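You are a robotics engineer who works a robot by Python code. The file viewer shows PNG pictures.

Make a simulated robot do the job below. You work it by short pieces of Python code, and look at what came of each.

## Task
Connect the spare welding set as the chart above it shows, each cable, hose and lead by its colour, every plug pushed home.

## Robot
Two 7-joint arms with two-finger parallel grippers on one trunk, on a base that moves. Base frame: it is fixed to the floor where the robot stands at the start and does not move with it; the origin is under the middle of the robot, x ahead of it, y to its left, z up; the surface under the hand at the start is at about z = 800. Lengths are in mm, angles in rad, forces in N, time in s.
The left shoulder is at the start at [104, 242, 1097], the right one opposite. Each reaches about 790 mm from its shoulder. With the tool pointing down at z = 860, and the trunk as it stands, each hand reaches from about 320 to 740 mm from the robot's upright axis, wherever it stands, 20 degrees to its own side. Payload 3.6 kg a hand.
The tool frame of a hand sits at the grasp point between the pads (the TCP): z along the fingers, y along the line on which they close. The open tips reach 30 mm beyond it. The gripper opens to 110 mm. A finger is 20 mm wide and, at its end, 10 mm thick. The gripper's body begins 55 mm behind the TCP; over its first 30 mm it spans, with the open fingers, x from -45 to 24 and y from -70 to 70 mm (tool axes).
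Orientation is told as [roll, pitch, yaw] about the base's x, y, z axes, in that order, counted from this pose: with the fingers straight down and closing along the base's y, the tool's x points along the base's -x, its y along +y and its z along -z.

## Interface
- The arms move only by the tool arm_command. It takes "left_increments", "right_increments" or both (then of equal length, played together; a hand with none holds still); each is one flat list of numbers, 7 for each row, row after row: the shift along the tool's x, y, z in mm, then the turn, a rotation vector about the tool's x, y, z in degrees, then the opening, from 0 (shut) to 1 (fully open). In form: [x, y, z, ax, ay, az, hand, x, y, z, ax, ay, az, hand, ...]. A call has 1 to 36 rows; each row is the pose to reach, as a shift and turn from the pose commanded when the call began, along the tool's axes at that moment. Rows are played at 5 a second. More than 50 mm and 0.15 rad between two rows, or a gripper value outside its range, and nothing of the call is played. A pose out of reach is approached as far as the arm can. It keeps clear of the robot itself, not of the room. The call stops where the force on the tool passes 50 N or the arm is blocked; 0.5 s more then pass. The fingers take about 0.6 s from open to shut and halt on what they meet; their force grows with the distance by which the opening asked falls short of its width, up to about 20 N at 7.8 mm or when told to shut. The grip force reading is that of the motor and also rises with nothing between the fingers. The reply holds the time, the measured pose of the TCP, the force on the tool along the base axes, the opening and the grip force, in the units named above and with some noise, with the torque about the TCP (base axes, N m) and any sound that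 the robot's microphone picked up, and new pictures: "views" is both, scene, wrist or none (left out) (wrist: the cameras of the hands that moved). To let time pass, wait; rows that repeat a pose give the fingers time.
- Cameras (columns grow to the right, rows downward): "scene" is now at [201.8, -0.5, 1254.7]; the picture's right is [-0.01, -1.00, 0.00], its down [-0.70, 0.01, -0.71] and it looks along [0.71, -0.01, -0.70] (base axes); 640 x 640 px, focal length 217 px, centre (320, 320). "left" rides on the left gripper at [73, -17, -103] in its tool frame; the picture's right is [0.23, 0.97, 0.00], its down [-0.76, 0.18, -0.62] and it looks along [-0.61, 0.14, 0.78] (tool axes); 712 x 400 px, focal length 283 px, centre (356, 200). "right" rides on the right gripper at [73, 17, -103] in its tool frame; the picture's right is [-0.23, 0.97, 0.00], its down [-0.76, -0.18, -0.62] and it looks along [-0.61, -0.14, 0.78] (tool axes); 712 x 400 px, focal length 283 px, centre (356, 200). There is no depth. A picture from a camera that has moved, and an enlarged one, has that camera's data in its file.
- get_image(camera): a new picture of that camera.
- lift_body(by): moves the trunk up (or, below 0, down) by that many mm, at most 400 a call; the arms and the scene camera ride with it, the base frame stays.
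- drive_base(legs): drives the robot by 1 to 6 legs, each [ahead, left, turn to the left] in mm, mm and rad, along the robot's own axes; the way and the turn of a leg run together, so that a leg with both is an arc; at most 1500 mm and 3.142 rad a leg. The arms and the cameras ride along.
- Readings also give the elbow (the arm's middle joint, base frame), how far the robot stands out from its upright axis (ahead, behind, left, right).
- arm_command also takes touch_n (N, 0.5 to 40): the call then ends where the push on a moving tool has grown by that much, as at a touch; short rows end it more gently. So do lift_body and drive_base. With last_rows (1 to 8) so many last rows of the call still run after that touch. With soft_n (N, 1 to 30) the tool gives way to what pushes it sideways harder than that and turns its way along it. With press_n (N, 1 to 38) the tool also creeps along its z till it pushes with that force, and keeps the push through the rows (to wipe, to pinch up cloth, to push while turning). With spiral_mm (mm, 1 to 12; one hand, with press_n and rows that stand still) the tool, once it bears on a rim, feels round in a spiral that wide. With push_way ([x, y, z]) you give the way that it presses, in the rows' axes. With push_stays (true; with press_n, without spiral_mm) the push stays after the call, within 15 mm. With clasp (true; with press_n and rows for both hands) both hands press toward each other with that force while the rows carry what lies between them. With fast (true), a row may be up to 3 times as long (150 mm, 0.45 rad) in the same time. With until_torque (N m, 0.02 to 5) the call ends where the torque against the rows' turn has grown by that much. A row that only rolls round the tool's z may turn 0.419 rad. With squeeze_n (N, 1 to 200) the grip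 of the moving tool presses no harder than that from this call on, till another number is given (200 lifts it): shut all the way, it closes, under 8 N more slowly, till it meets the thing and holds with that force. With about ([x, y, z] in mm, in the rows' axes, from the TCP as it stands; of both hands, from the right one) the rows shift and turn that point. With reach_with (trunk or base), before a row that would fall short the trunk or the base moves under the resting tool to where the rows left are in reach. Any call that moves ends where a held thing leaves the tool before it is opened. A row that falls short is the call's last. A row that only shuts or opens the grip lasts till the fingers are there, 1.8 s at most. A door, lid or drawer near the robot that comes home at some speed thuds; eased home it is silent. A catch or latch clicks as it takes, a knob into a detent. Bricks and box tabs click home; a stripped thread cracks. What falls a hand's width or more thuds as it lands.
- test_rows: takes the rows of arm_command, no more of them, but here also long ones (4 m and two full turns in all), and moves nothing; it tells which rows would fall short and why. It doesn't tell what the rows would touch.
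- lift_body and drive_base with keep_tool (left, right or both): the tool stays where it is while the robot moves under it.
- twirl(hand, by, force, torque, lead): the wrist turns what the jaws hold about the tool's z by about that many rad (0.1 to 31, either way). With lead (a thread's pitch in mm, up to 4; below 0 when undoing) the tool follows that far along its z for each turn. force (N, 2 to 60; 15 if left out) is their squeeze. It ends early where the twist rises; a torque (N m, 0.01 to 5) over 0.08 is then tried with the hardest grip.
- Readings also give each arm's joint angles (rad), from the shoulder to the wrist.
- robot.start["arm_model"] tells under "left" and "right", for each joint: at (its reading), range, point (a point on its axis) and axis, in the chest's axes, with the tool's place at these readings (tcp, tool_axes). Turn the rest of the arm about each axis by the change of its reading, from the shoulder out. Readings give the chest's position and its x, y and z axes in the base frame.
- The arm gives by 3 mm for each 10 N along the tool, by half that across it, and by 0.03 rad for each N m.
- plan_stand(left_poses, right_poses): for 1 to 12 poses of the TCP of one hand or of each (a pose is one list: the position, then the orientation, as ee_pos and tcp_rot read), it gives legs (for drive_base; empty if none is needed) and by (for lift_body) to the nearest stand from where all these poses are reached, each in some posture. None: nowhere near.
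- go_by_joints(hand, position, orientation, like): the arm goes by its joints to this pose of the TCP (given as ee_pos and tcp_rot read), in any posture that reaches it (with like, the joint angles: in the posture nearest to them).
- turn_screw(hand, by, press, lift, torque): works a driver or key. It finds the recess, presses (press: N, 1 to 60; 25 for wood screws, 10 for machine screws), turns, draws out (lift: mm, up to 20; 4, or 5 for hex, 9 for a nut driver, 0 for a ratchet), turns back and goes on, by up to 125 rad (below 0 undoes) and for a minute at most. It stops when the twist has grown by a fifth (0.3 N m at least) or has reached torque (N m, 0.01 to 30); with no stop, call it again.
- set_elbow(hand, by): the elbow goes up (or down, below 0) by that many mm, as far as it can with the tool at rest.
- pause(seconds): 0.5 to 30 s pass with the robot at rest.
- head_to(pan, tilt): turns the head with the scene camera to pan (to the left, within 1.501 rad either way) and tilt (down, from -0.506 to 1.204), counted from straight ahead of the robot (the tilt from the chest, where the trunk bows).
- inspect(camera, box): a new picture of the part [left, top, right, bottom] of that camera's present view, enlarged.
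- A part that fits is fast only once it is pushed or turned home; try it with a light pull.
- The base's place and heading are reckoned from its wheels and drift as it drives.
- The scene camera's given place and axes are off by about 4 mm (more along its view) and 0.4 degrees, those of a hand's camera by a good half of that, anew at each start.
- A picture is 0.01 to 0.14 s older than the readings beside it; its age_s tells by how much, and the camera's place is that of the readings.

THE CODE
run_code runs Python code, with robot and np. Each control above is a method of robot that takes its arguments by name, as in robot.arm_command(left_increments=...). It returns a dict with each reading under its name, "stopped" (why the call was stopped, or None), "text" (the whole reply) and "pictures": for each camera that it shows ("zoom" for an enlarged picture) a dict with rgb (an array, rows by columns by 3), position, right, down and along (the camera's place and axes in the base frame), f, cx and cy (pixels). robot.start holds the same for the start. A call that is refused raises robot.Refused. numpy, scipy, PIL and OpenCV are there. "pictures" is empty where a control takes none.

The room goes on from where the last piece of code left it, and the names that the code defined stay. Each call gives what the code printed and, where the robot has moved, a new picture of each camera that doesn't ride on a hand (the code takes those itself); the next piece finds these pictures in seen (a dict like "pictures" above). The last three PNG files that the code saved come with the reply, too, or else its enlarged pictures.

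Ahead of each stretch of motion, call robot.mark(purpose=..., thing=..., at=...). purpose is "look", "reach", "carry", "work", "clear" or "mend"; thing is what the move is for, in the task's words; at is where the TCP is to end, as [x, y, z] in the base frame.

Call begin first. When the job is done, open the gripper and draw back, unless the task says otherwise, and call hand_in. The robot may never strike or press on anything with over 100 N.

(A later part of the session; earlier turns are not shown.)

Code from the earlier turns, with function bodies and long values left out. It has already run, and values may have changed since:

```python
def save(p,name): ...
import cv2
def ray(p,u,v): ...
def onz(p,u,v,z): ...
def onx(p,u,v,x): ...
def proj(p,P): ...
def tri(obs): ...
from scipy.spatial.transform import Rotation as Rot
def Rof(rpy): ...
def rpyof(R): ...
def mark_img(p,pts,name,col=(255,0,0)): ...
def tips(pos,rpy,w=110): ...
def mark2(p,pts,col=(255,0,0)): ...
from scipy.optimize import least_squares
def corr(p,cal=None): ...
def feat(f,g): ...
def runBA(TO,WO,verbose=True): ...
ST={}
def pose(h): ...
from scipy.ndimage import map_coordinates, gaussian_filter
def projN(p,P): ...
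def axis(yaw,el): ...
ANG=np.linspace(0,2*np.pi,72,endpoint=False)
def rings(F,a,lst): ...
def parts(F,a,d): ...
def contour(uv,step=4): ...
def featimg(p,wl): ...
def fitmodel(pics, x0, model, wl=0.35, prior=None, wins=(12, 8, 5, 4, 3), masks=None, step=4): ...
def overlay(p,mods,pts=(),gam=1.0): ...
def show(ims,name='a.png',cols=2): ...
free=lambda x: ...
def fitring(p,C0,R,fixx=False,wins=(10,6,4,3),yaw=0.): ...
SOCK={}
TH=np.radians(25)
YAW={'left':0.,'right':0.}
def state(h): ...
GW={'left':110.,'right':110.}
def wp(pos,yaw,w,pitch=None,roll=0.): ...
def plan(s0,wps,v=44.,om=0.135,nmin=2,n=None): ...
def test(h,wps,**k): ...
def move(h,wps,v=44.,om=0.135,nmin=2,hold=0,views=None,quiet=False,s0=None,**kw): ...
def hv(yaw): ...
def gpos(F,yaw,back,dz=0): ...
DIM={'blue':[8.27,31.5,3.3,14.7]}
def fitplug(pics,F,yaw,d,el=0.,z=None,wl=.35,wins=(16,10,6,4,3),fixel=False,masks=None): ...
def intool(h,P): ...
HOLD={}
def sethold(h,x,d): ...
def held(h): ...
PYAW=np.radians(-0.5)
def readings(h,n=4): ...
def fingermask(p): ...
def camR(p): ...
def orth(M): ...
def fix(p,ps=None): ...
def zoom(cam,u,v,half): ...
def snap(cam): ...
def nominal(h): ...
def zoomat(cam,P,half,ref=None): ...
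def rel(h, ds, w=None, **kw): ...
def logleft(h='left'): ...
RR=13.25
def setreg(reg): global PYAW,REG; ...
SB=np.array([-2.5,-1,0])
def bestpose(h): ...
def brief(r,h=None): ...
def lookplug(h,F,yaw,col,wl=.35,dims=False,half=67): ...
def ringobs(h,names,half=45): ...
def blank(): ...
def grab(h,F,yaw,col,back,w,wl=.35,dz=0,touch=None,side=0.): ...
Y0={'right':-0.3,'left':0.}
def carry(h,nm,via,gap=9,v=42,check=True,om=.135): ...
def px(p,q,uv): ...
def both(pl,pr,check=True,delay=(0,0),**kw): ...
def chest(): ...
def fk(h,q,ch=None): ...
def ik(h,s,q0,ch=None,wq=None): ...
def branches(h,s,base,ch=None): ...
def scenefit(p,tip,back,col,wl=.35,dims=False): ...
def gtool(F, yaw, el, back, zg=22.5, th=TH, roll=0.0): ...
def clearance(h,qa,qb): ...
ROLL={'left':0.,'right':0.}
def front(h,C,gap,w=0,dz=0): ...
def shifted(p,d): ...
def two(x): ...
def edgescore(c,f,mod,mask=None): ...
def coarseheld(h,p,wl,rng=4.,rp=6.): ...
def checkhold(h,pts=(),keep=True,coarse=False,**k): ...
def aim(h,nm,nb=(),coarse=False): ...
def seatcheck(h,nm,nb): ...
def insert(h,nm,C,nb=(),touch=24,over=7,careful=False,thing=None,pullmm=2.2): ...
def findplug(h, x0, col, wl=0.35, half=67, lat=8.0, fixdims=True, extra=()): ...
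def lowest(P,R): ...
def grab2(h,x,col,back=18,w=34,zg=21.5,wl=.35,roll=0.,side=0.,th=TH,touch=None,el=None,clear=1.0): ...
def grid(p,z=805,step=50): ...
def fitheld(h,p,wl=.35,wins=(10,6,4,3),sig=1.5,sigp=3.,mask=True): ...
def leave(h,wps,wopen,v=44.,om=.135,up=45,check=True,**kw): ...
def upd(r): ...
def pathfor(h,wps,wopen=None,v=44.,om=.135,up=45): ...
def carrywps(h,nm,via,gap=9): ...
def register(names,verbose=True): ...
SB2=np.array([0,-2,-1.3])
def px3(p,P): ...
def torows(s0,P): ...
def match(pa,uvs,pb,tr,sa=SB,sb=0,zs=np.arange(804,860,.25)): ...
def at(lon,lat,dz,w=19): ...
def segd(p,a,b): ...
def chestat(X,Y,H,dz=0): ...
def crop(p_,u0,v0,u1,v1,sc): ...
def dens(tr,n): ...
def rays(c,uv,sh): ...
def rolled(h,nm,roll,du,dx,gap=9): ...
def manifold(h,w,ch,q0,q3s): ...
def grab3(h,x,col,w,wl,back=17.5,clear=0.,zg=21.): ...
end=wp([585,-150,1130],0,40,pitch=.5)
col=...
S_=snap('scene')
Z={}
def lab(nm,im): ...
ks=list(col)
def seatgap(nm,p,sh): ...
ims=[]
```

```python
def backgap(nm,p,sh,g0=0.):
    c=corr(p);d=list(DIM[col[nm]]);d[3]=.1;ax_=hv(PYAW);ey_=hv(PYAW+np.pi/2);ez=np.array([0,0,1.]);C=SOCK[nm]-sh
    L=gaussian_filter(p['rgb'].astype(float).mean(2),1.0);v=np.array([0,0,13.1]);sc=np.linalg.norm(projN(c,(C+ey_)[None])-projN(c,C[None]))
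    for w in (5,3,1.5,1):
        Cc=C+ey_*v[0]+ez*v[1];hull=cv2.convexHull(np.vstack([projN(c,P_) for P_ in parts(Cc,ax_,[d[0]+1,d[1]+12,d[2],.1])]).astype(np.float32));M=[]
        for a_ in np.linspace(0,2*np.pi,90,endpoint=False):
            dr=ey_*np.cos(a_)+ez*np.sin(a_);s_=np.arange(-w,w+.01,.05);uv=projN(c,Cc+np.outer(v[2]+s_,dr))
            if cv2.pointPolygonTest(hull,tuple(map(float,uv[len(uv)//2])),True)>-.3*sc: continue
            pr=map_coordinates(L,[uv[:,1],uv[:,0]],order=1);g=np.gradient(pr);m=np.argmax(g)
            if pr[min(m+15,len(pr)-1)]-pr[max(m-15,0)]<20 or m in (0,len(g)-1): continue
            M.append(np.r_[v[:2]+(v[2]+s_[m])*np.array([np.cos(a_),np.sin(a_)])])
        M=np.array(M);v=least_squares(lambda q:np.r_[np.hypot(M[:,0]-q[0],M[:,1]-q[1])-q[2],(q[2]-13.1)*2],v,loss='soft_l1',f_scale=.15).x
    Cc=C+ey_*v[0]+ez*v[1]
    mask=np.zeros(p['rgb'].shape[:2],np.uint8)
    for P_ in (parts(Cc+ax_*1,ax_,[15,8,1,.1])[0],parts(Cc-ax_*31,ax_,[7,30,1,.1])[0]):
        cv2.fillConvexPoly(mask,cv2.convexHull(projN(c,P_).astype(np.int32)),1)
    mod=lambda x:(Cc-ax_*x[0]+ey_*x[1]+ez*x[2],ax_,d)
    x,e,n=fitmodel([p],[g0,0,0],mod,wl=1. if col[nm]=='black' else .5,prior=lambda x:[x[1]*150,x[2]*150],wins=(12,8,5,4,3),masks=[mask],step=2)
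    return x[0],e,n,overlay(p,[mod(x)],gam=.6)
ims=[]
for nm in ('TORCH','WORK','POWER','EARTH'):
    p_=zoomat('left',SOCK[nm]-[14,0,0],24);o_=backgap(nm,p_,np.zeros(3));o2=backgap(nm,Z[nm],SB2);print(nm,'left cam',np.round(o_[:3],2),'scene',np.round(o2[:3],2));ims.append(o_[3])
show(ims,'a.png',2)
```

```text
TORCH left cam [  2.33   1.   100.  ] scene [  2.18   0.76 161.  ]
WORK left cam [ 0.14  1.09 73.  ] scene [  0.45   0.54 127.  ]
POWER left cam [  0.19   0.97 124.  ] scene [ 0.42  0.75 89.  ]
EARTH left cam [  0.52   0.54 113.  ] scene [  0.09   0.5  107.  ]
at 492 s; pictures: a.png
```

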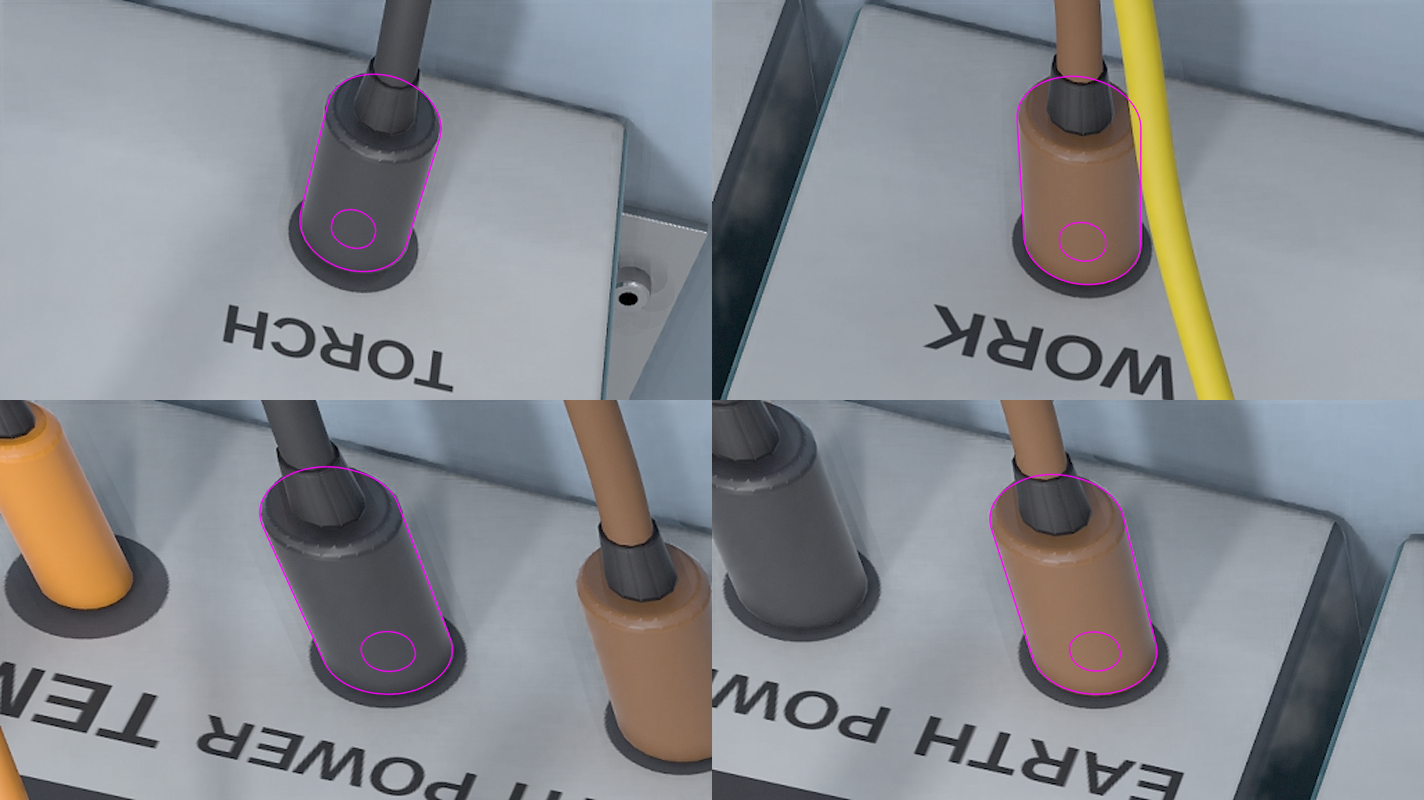

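```python
def nominal(h,c_,Fx,Fz):
    HOLD[h]=dict(F=np.array([Fx,Y0[h],Fz]),a=np.array([-np.cos(TH),0,np.sin(TH)]),d=DIM[c_],wl={'black':1.,'grey':.8}.get(c_,.25),col=c_)
nominal('left','black',-16.,27.5);ROLL['left']=-.35
hov=rolled('left','TORCH',-.35,52,-8,gap=-18+2.2);hov[6]=36
w1=rolled('left','TORCH',-.25,150,-70,gap=-18+2.2);w1[6]=36
low=rolled('left','TORCH',-.35,0,0,gap=-18+2.2);low[6]=36
t=test('left',[w1,hov,low]);print(hov,low)
if 'every row is in reach' in t['text']:
    robot.mark(purpose='mend',thing='black plug in TORCH',at=low[:3].tolist())
    r=move('left',[w1,hov],v=38);bestpose('left')
    p_=zoomat('left',SOCK['TORCH']-[14,0,0],55)
    x,e,n=fitplug([p_],SOCK['TORCH']-[2.2,0,0],PYAW,[10.95,31.2,4.35,.1],el=0.,wl=1.,wins=(14,10,6,4,3));print(x,e,n,SOCK['TORCH'])
    show([snap('left')['rgb'],overlay(p_,[(x[:3],axis(*x[3:5]),[10.95,31.2,4.35,.1])],[SOCK['TORCH']],gam=.6)],'a.png',1)
```

```text
11 every row is in reach
[757.24 444.   918.56  -0.38  -0.41   0.16  36.  ] [765.24 426.17 869.71  -0.38  -0.41   0.16  36.  ]
left t 494.1 pos [756.3, 443.1, 918.2] rot [-0.38, -0.407, 0.156] F [-0.2, -0.5, -0.2]  w 35.4 gf 0.0 q [1.87, 0.96, -1.72, 1.54, 1.94, -1.09, 0.93] elb [420.4, 634.3, 1104.8]
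   rows 11 err [-0.94 -0.9  -0.36]
Traceback (most recent call last):
  File "code241", line 11, in <module>
    p_=zoomat('left',SOCK['TORCH']-[14,0,0],55)
  File "code28", line 27, in zoomat
    ref=nominal(cam) if cam!='scene' else (ref or snap(cam))
        ~~~~~~~^^^^^
TypeError: nominal() missing 3 required positional arguments: 'c_', 'Fx', and 'Fz'
at 494 s; pictures: scene
```

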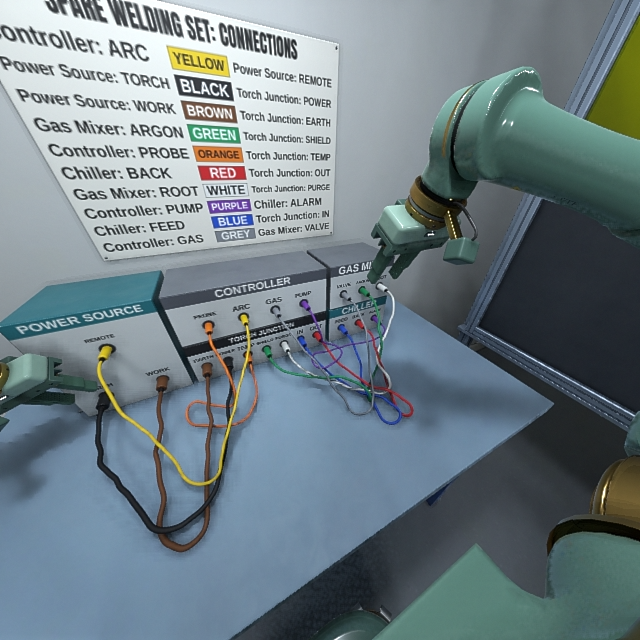

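```python
sethold=nominal
import linecache,re
src=None
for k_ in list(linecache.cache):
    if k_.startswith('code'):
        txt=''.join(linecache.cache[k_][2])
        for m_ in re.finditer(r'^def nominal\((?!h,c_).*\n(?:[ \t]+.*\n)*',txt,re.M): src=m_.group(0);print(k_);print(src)
exec(src)
p_=zoomat('left',SOCK['TORCH']-[14,0,0],55)
x,e,n=fitplug([p_],SOCK['TORCH']-[2.2,0,0],PYAW,[10.95,31.2,4.35,.1],el=0.,wl=1.,wins=(14,10,6,4,3));print(x,e,n,SOCK['TORCH'])
o_=backgap('TORCH',p_,np.zeros(3),2.);print(o_[:3])
show([snap('left')['rgb'],overlay(p_,[(x[:3],axis(*x[3:5]),[10.95,31.2,4.35,.1])],[SOCK['TORCH']],gam=.6),o_[3]],'a.png',1)
```

```text
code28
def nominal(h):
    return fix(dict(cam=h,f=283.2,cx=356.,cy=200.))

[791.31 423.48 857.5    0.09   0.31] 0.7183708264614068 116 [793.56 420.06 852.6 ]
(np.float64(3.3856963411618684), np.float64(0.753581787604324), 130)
at 494 s; pictures: a.png
```

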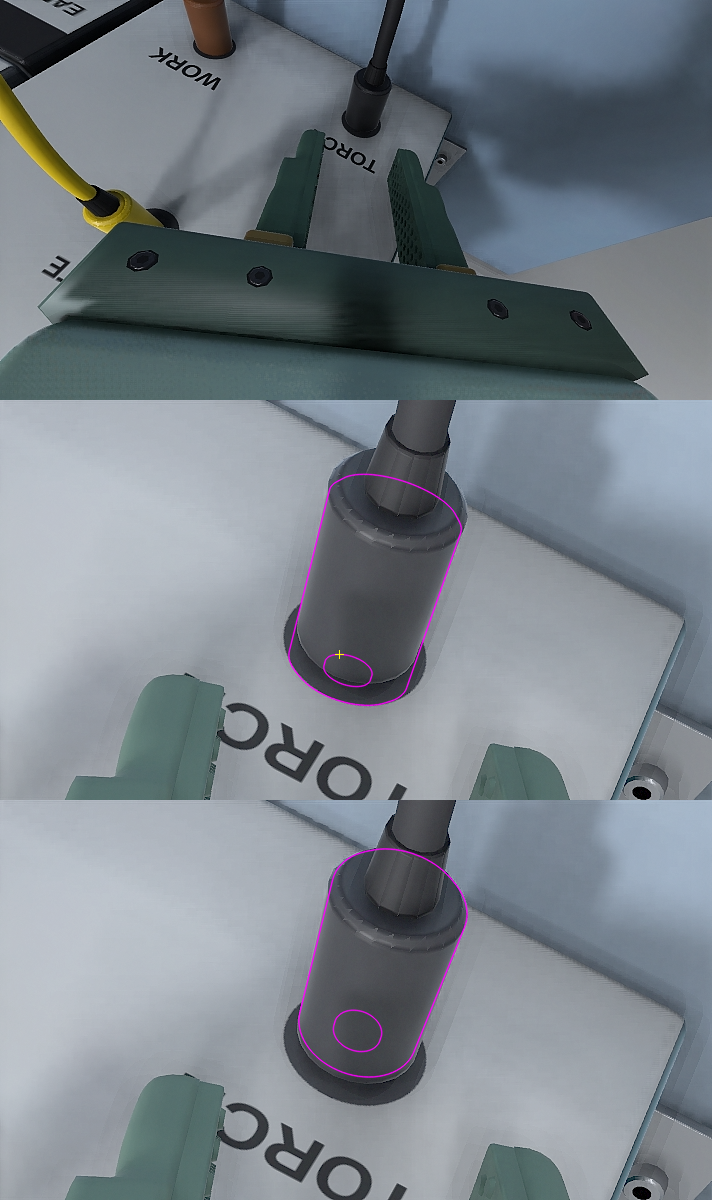

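```python
c=corr(p_)
pts=np.array([(284,235),(289,262),(303,282),(325,297),(355,305),(385,303),(408,293),(422,277),(426,258),(420,238),(290,211)],float)
def res(v):
    ring=v+13.1*(np.outer(np.cos(np.linspace(0,6.283,720)),hv(PYAW+np.pi/2))+np.outer(np.sin(np.linspace(0,6.283,720)),[0,0,1]))
    uv=projN(c,ring);ct=uv.mean(0);out=[]
    for q in pts:
        i=np.argmin(np.linalg.norm(uv-q,axis=1));out.append(np.linalg.norm(q-ct)-np.linalg.norm(uv[i]-ct))
    return np.r_[out,(v[0]-793.)*.7,(v[2]-852.)*.7]
o_=least_squares(res,SOCK['TORCH']+[0,2,0],diff_step=1e-3);print(o_.x,o_.fun)
print(fitring(p_,o_.x,RR,wins=(5,4,3),yaw=PYAW))
```

```text
[789.82 422.5  852.78] [-1.07  0.01  1.1   0.97 -0.3  -0.99 -0.14  0.96  1.23  0.1   1.86 -2.23  0.54]
(array([790.12, 422.44, 852.21,  13.25]), np.float64(0.05524386462635059), 49)
at 494 s; pictures: none, as the robot has not moved
```

```python
SOCK['TORCH']=np.array([790.3,422.4,852.2])
def presshome(h,nm,g0,w,touch,over,thing):
    Lp=HOLD[h]['d'][3];ro=ROLL[h]
    a=rolled(h,nm,ro,16,-1,gap=-Lp+g0);b=rolled(h,nm,ro,0,0,gap=-Lp+g0);a[6]=b[6]=w
    robot.mark(purpose='reach',thing=thing,at=b[:3].tolist())
    r=move(h,[a,b],v=18,om=.08);bestpose(h)
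    if r['stopped'] or np.linalg.norm(r[h+'_contact_force'])>5: show([snap(h)['rgb']]);return None
    d=b[:3]-pose(h)[0];print('left to go',d)
    r=rel(h,[d,d],w=[w,0])
    robot.mark(purpose='work',thing='press home: '+thing,at=(b[:3]+hv(PYAW)*g0).tolist())
    r=rel(h,[hv(PYAW)*k_ for k_ in np.arange(2,g0+over+.1,2.)],touch_n=touch);bestpose(h)
    _=checkhold(h,coarse=True,sig=1.5,sigp=4)
    return r
r=presshome('left','TORCH',2.6,34,28,11,'black plug in TORCH')
```

```text
left t 495.4 pos [762.9, 428.1, 869.3] rot [-0.392, -0.409, 0.159] F [0.1, 0.3, 0.5]  w 34.3 gf 0.1 q [1.77, 0.91, -1.73, 1.5, 1.85, -0.96, 0.91] elb [431.6, 623.6, 1083.9]
   rows 5 err [ 1.32 -0.41 -0.01]
left to go [-1.5   0.83  0.73]
left t 496.1 pos [760.2, 428.6, 869.2] rot [-0.393, -0.407, 0.162] F [1.1, 0.1, -0.2] None M [0.0, 0.01, 0.0] w 20.8 | None []
left t 497.7 pos [763.9, 429.7, 869.6] rot [-0.383, -0.387, 0.149] F [-25.5, -0.9, 0.2] None M [0.0, 0.47, -0.14] w 20.9 | None []
coarse [-17.     0.15  27.5 ] 25.0
held F [-17.7   28.74] pitch 23.6 e 0.61 90
at 498 s; pictures: scene, a.png
```

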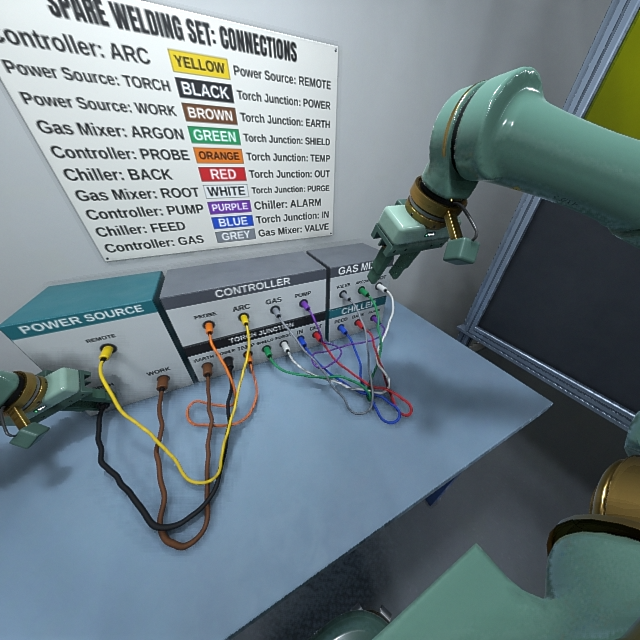

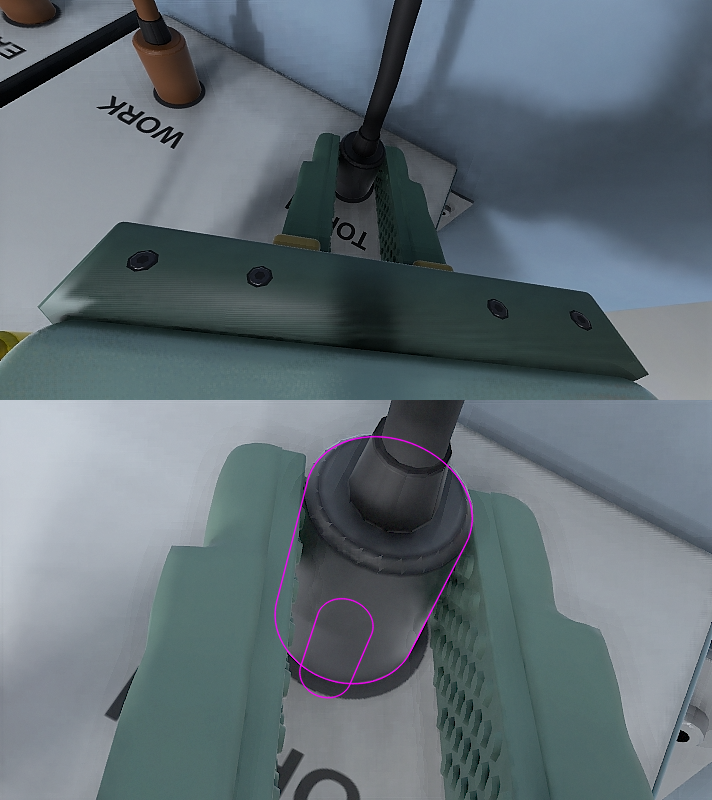

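```python
def unpress(h,back,w,wps):
    s0=state(h);R=Rof(s0[3:6]);s1=s0.copy();s1[:3]-=hv(PYAW)*back;s2=s1.copy();s2[6]=w;a=s2.copy();a[:3]-=R[:,2]*45
    mid=(s0+s1)/2
    P=np.vstack([mid,s1,s2,plan(s2,[a]+wps,40)])
    r=upd(robot.arm_command(**{h+'_increments':torows(s0,P)}));GW[h]=P[-1,6];YAW[h]=P[-1,5];ROLL[h]=0.;brief(r,h);return r
endl=wp([560,420,1110],0,40,pitch=.5)
robot.mark(purpose='clear',thing='black plug in TORCH',at=endl[:3].tolist())
w1b=w1.copy();w1b[6]=36
r=unpress('left',8.,34,[w1b,endl]);bestpose('left')
p_=zoomat('left',SOCK['TORCH']-[14,0,0],26);o_=backgap('TORCH',p_,np.zeros(3),1.);print('TORCH',o_[:3])
p2=zoomat('left',SOCK['WORK']-[14,0,0],26);o2=backgap('WORK',p2,np.zeros(3),1.);print('WORK',o2[:3])
show([o_[3],o2[3]],'a.png',1)
```

```text
left t 501.2 pos [562.9, 419.0, 1105.8] rot [-0.004, -0.525, 0.009] F [0.9, -0.2, -0.6]  w 39.3 gf 0.0 q [2.54, 1.14, -1.72, 2.28, 2.26, -1.88, 1.74] elb [334.9, 662.4, 1198.0]
TORCH (np.float64(-0.1715244996895356), np.float64(1.0282944914127832), 94)
WORK (np.float64(0.7018332216892611), np.float64(0.5336376998853085), 105)
at 501 s; pictures: scene, a.png
```

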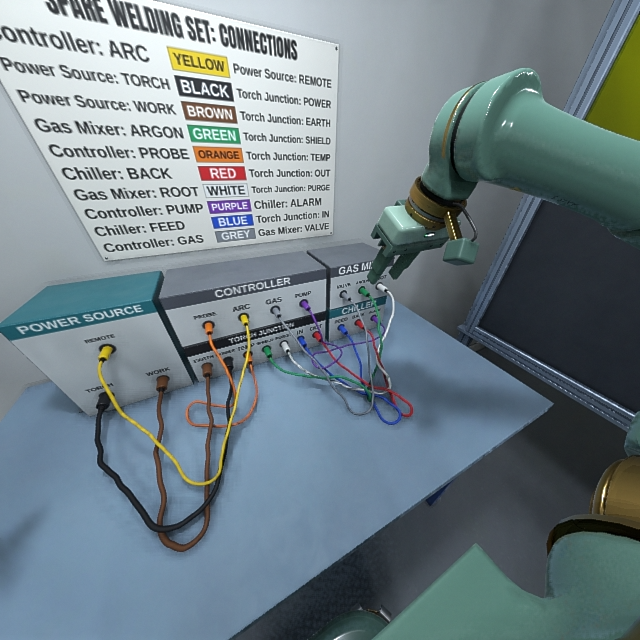

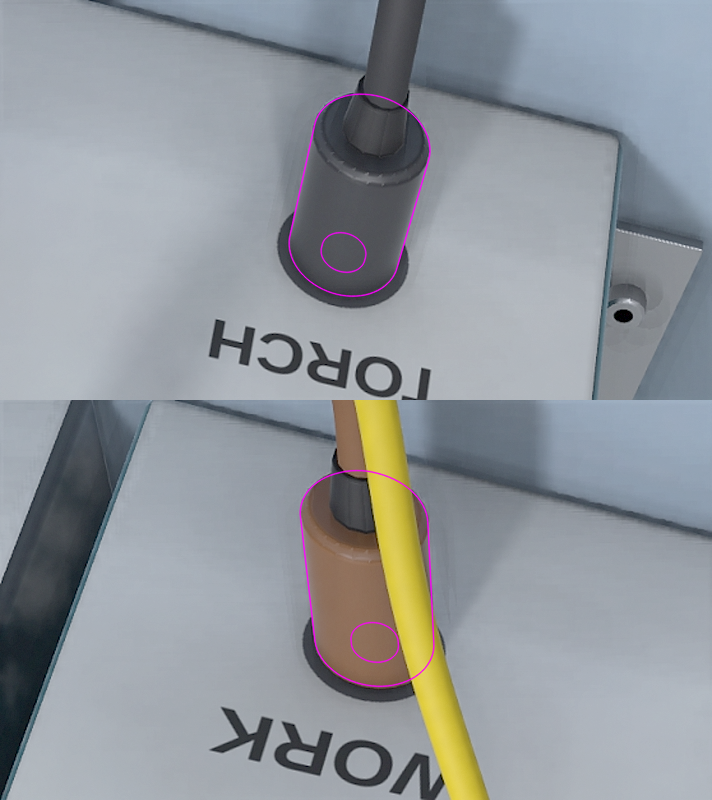

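```python
bestpose('right');PIT=np.radians(32)
def qpose(Q,roll,w,pitch=PIT):
    R=Rot.from_euler('z',PYAW).as_matrix()@Rot.from_euler('x',roll).as_matrix()@Rof([0,-pitch,0])
    return np.r_[np.array(Q,float)-R[:,2]*22.4,rpyof(R),w]
print(SOCK['BACK'],SOCK['VALVE'],SOCK['ARGON'],SOCK['PUMP'])
yB=SOCK['BACK'][1]
W=[qpose([705,yB+40,1045],-.5,20),qpose([742,yB+33,965],-.72,20),qpose([745,yB+29,900],-.72,22),qpose([746,yB+13,868],-.72,22),qpose([747,yB,852.6],-.72,22),qpose([765,yB,852.6],-.72,22)]
t=test('right',W)
q=np.array(ST['right_joint angles'])
for w in W:
    q,e=ik('right',w,q);print(w[:3],q,round(e,1))
a=zoom('scene',355,335,50);h2=zoom('right',380,60,110)
show([a['rgb']],'a.png',1);show([h2['rgb'],snap('right')['rgb']],'b.png',1)
```

```text
[ 792.9  -254.82  852.6 ] [ 792.96 -190.74  973.6 ] [ 792.9  -256.45  973.6 ] [793.08 -65.51 973.6 ]
11 every row is in reach
[ 693.14 -205.7  1061.67] [ 2.41  0.97 -2.    1.93  1.76 -1.85  1.35] 0.0
[ 730.14 -209.28  979.28] [ 2.21  0.83 -2.1   1.83  1.48 -1.81  1.42] 0.0
[ 733.14 -213.28  914.28] [ 2.09  0.8  -2.17  1.8   1.33 -1.7   1.48] 0.0
[ 734.14 -229.28  882.28] [ 2.04  0.81 -2.21  1.76  1.24 -1.62  1.47] 0.0
[ 735.14 -242.28  866.88] [ 2.01  0.83 -2.22  1.73  1.18 -1.56  1.46] 0.0
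[ 753.14 -242.28  866.88] [ 2.    0.78 -2.22  1.65  1.19 -1.51  1.41] 0.0
at 501 s; pictures: scene, a.png, b.png
```

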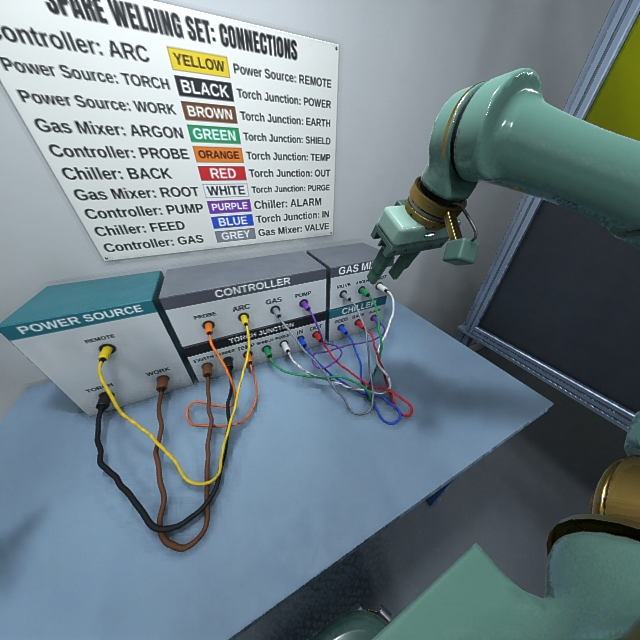

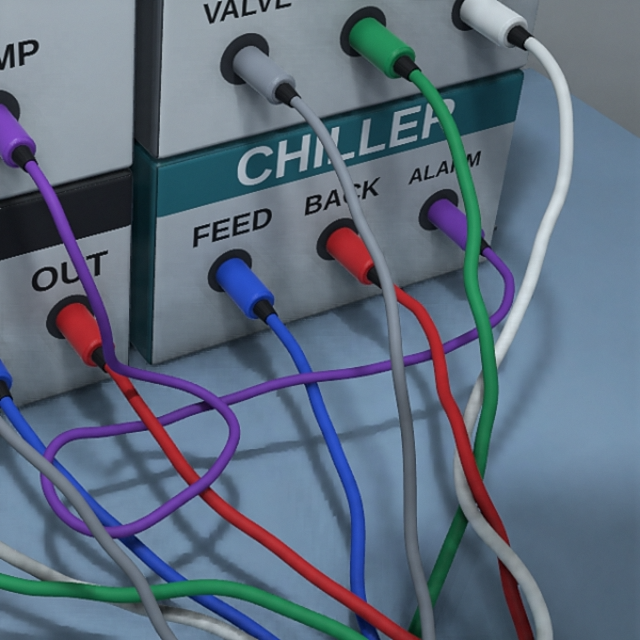

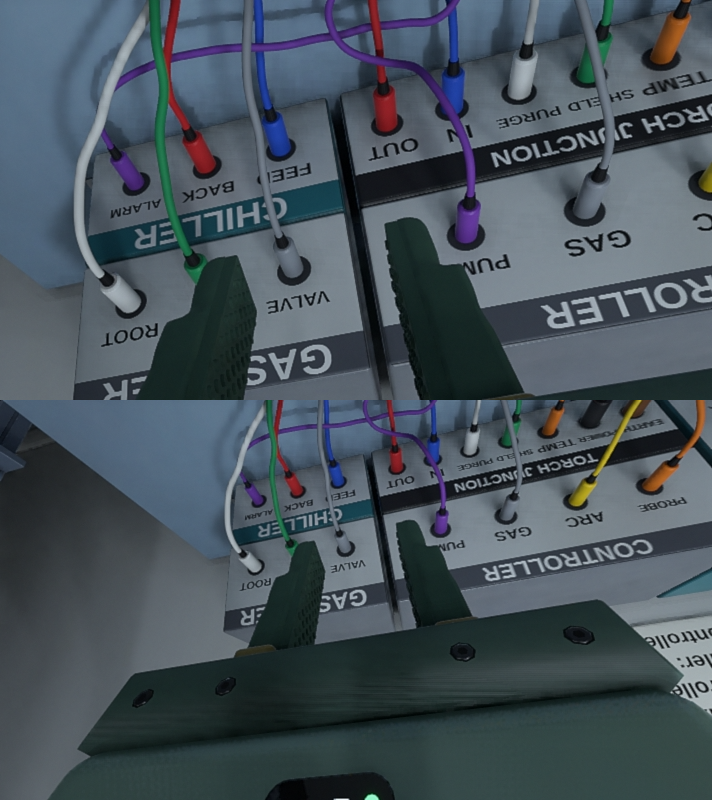

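```python
robot.mark(purpose='reach',thing='red plug in BACK, to press it home',at=W[4][:3].tolist())
r=move('right',W[:2],v=30,om=.1);bestpose('right')
p_=zoomat('right',SOCK['BACK']-[14,0,0],30)
o_=seatgap('BACK',p_,np.zeros(3));print(None if o_ is None else o_[:4])
print(fitring(p_,SOCK['BACK'],RR,wins=(20,10,5,4,3),yaw=PYAW))
a=zoom('scene',355,325,55)
show([snap('right')['rgb'],p_['rgb'] if o_ is None else o_[4]],'a.png',1);show([a['rgb']],'b.png',1)
```

```text
right t 503.7 pos [730.3, -209.4, 978.9] rot [-0.801, -0.41, 0.388] F [-1.7, -0.2, 3.7]  w 19.4 gf 0.1 q [2.15, 0.85, -2.03, 1.83, 1.47, -1.85, 1.41] elb [431.6, -305.3, 1166.2]
   rows 10 err [ 0.16 -0.12 -0.38]
(np.float64(0.9484410369409818), np.float64(13.282273772874044), 64, np.float64(1.0279296893687906))
(array([ 792.08, -252.9 ,  850.66,   13.25]), np.float64(0.07937832777180434), 55)
at 504 s; pictures: scene, a.png, b.png
```

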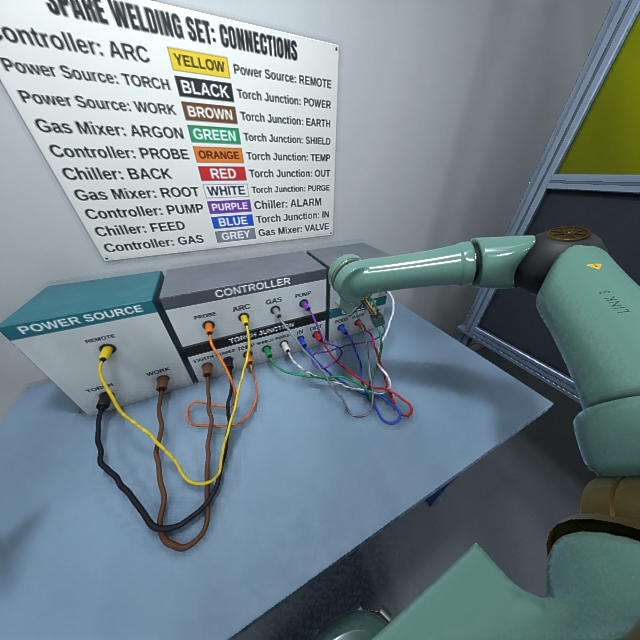

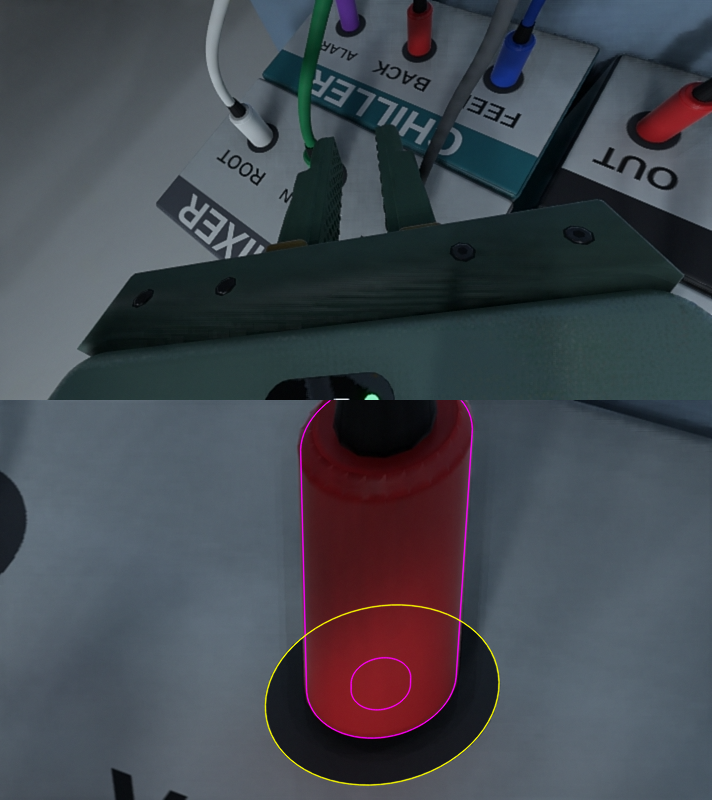

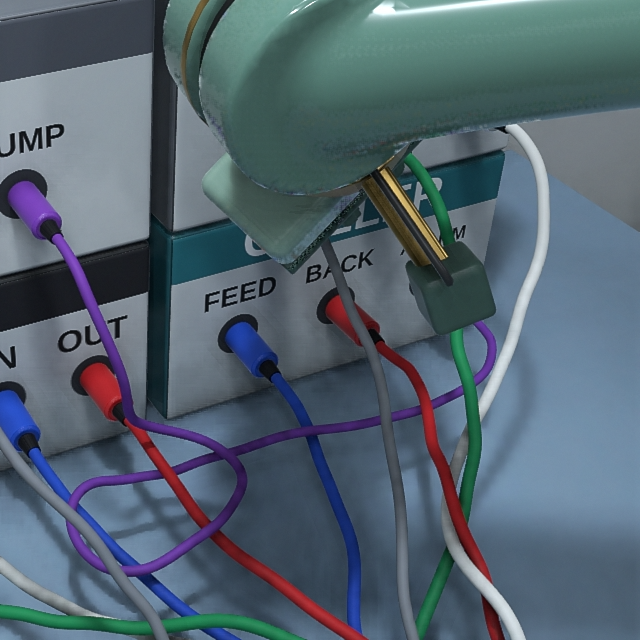

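```python
CB=np.array([792.3,-253.2,851.])
W2=[qpose([720,-225,957],-.72,20),qpose([718,-230,905],-.72,22),qpose([730,CB[1]+14,CB[2]+16],-.72,22)]
r=move('right',W2,v=14,om=.1,touch_n=5);bestpose('right')
p_=zoomat('right',CB-[25,0,0],60);a=zoom('scene',355,335,55)
show([snap('right')['rgb'],overlay(p_,[],[CB,CB-[31.7,0,0]],gam=.7)],'a.png',1);show([a['rgb']],'b.png',1)
```

```text
right t 508.7 pos [719.0, -228.2, 881.0] rot [-0.8, -0.411, 0.39] F [-0.5, 1.2, 1.0]  w 21.9 gf 0.0 q [1.98, 0.88, -2.11, 1.83, 1.23, -1.71, 1.49] elb [436.9, -313.4, 1119.4]
   rows 10 err [ 0.86 -1.54 -0.28]
at 509 s; pictures: scene, a.png, b.png
```

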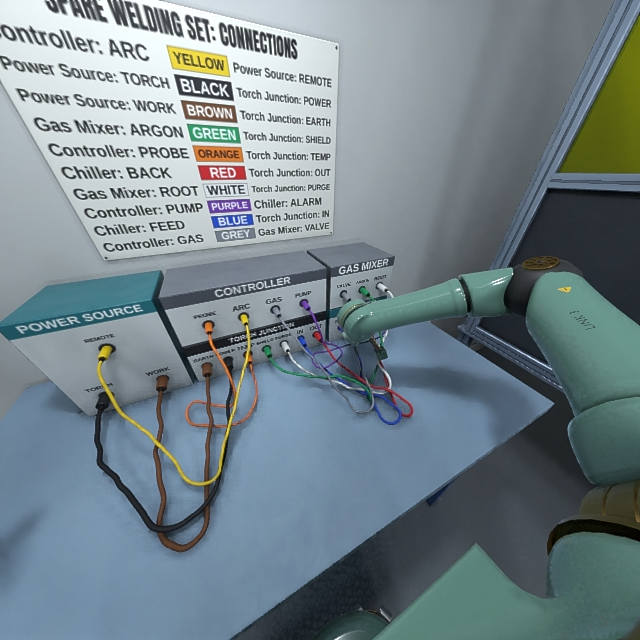

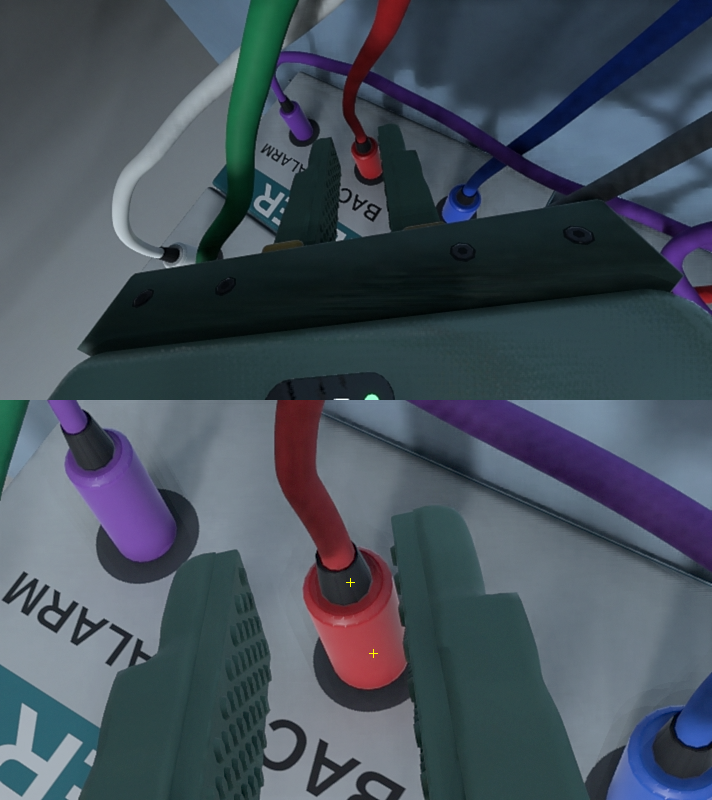

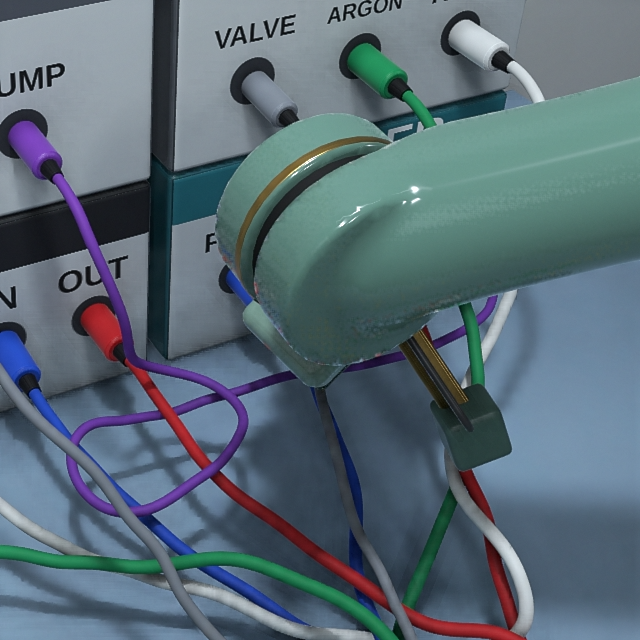

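```python
tq=qpose([745,CB[1],CB[2]],-.72,22)
r=move('right',[qpose([738,CB[1]+5,CB[2]+6],-.72,22),tq],v=9,om=.1,touch_n=5);bestpose('right')
if not r['stopped']:
    d_=tq[:3]-pose('right')[0];print('left to go',d_)
    r=rel('right',[d_,d_],w=[22,0]);bestpose('right')
    p_=zoomat('right',CB-[25,0,0],60)
    show([snap('right')['rgb'],overlay(p_,[],[CB,CB-[31.7,0,0]],gam=.7)],'a.png',1)
```

```text
right t 510.3 pos [732.8, -239.2, 865.2] rot [-0.802, -0.414, 0.389] F [-2.2, 1.2, 1.1]  w 22.0 gf 0.1 q [1.94, 0.86, -2.11, 1.75, 1.17, -1.63, 1.44] elb [439.5, -313.4, 1111.9]
   rows 5 err [-0.34  1.46 -0.08]
left to go [ 0.37 -1.41 -0.3 ]
right t 511.0 pos [733.1, -240.1, 865.2] rot [-0.801, -0.415, 0.387] F [-1.5, 2.0, 0.3] None M [0.01, -0.13, 0.08] w 8.3 | None []
at 511 s; pictures: scene, a.png
```

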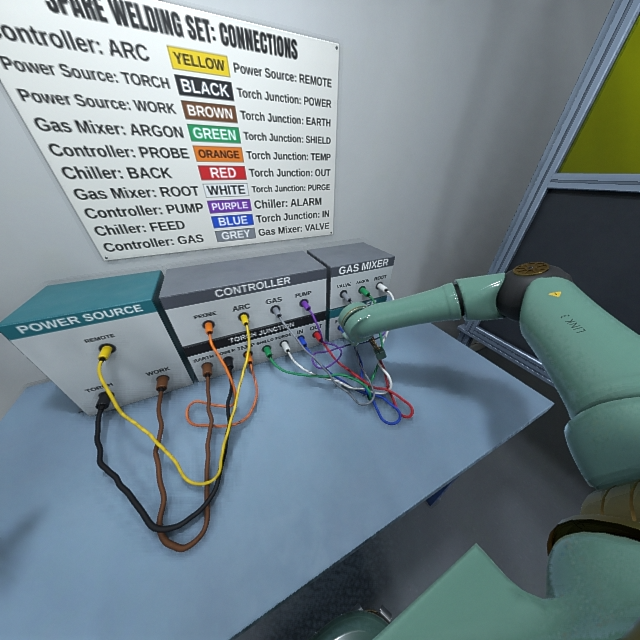

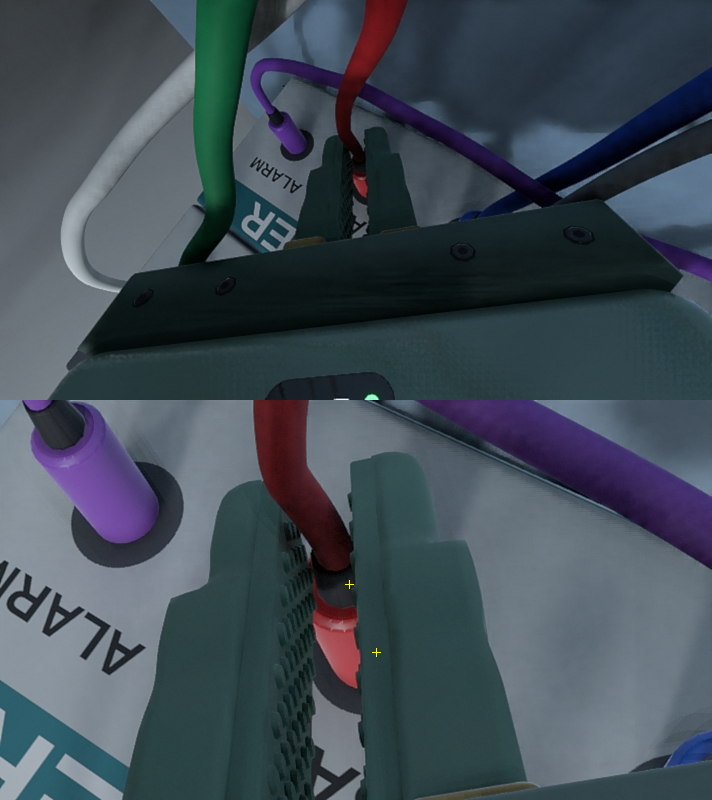

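```python
robot.mark(purpose='work',thing='press home: red plug in BACK',at=(pose('right')[0]+[2,0,0]).tolist())
Pb=pose('right')[0].copy()
r=rel('right',[hv(PYAW)*k_ for k_ in np.arange(2,14.1,2.)],touch_n=18);bestpose('right');print(pose('right')[0]-Pb)
p_=zoomat('right',CB-[25,0,0],60)
show([snap('right')['rgb'],overlay(p_,[],[CB,CB-[31.7,0,0]],gam=.7)],'a.png',1)
```

```text
right t 512.7 pos [735.7, -239.3, 865.7] rot [-0.8, -0.404, 0.383] F [-6.9, -0.5, 2.7] None M [-0.06, -0.08, -0.05] w 8.3 | stopped in row 6 (right hand): the force on the tool changed by as much as was asked; the commanded pose now lies on the row's line, as far along as the tool got []
[2.37 0.99 0.47]
at 513 s; pictures: scene, a.png
```

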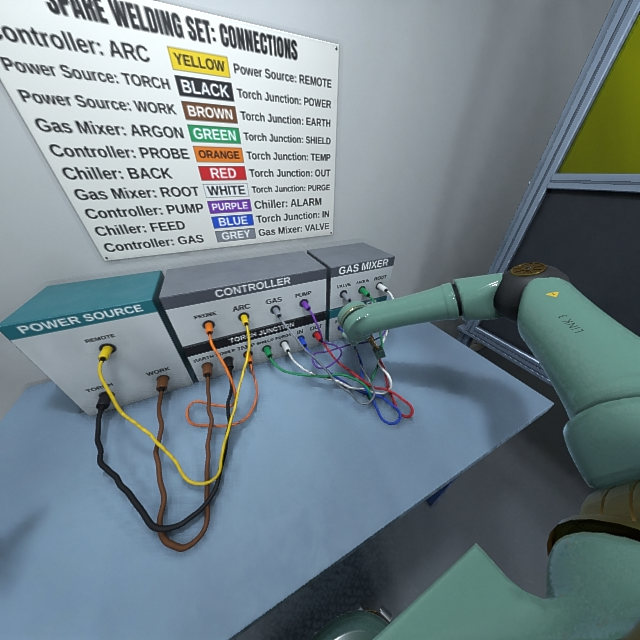

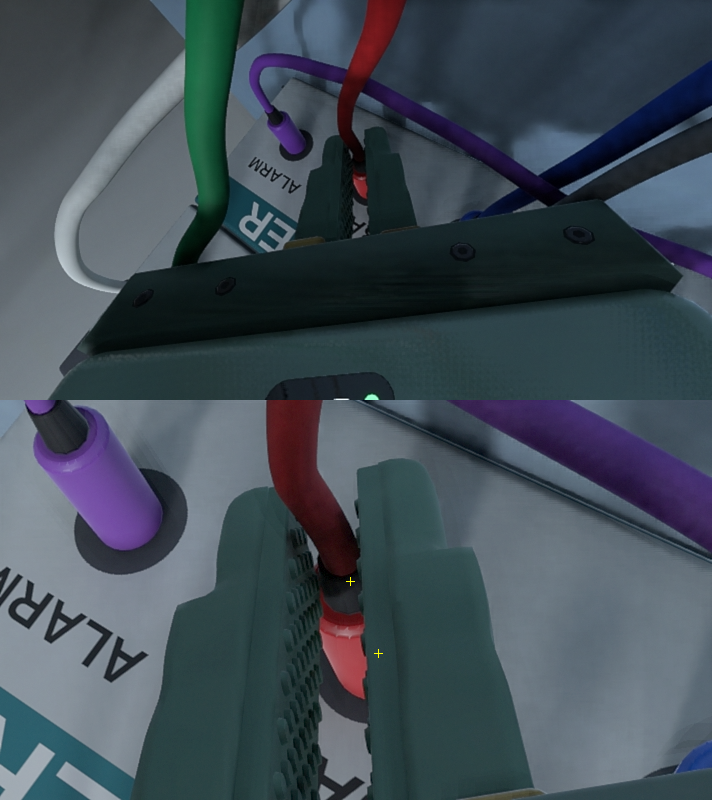

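```python
s0=state('right');s1=s0.copy();s1[0]-=1.5;s1[6]=22
robot.mark(purpose='clear',thing='red plug in BACK',at=qpose([715,-226,925],-.72,22)[:3].tolist())
P=np.vstack([s1,plan(s1,[qpose([733,CB[1]+14,CB[2]+16],-.72,22),qpose([718,-230,900],-.72,22),qpose([715,-226,925],-.72,22)],v=14,om=.1)])
r=upd(robot.arm_command(right_increments=torows(s0,P),touch_n=9));GW['right']=22;brief(r,'right');bestpose('right')
p_=zoomat('right',CB-[14,0,0],42);SOCK['BACK']=CB
o_=seatgap('BACK',p_,np.zeros(3));print(None if o_ is None else o_[:4])
a=zoom('scene',355,335,55)
show([snap('right')['rgb'],p_['rgb'] if o_ is None else o_[4]],'a.png',1);show([a['rgb']],'b.png',1)
```

```text
right t 517.0 pos [703.9, -215.0, 937.4] rot [-0.803, -0.414, 0.395] F [-0.3, -0.5, -0.1]  w 21.6 gf 0.1 q [2.09, 0.91, -2.06, 1.94, 1.38, -1.86, 1.51] elb [422.7, -318.7, 1144.8]
(np.float64(-0.6339075346321401), np.float64(13.192438110494042), 56, np.float64(0.5059710964172387))
at 517 s; pictures: scene, a.png, b.png
```

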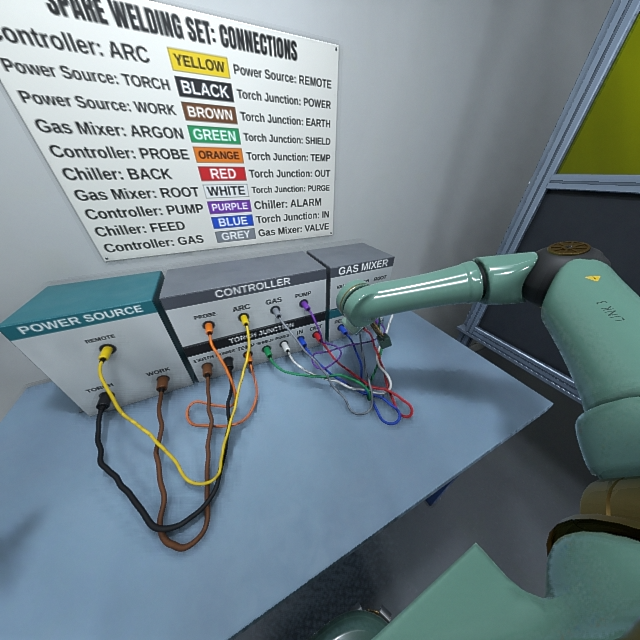

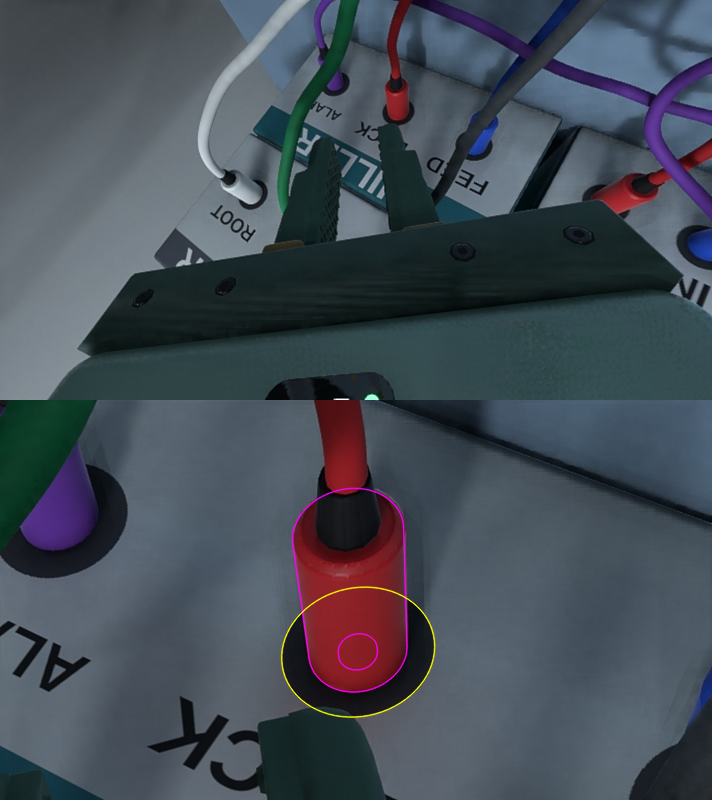

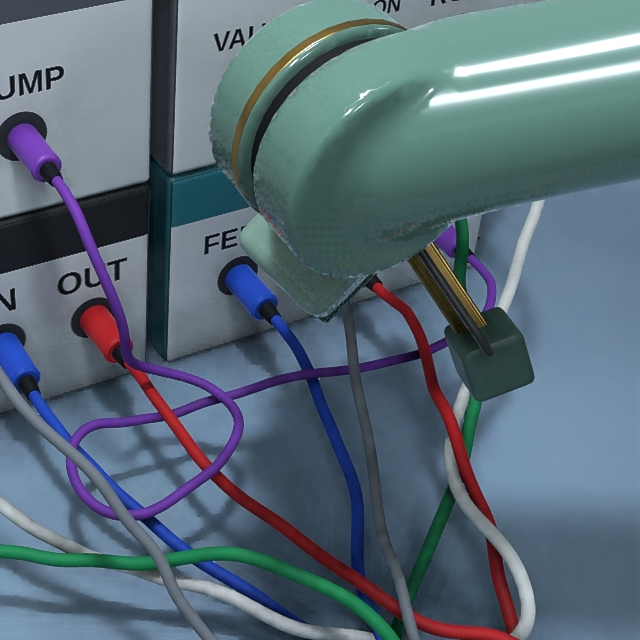

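```python
sethold('right','grey',-16.,29.5);ROLL['right']=0.
hov=rolled('right','VALVE',0,45,-8,gap=-12.9+1);hov[6]=28
robot.mark(purpose='reach',thing='grey plug in VALVE, to press it home',at=front('right',SOCK['VALVE'],-12)[:3].tolist())
r=move('right',[qpose([712,-222,985],-.66,22),qpose([730,-208,1022],-.35,26,pitch=.5),hov],v=24,om=.1);bestpose('right')
p_=zoomat('right',SOCK['VALVE']-[14,0,0],55)
o_=seatgap('VALVE',p_,np.zeros(3));print(None if o_ is None else o_[:4])
fr=fitring(p_,SOCK['VALVE'],RR,wins=(20,10,5,4,3),yaw=PYAW);print(fr)
p2=zoomat('right',SOCK['ARGON']-[14,0,0],45);o2=seatgap('ARGON',p2,np.zeros(3));print(None if o2 is None else o2[:4])
show([snap('right')['rgb'],p_['rgb'] if o_ is None else o_[4],p2['rgb'] if o2 is None else o2[4]],'a.png',1)
```

```text
right t 519.5 pos [756.8, -189.2, 1037.5] rot [0.001, -0.438, 0.0] F [0.4, -0.2, -0.8]  w 27.7 gf 0.1 q [2.14, 0.91, -1.72, 1.48, 2.0, -1.6, 1.06] elb [422.2, -317.2, 1166.3]
   rows 11 err [-0.19  1.16 -1.07]
(np.float64(0.8577429087442595), np.float64(13.231502918159766), 67, np.float64(0.566255614602446))
(array([ 792.76, -188.9 ,  971.44,   13.25]), np.float64(0.084253830308461), 56)
(np.float64(1.0724831997982933), np.float64(13.30484059597931), 64, np.float64(1.1013388947259923))
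at 519 s; pictures: scene, a.png
```

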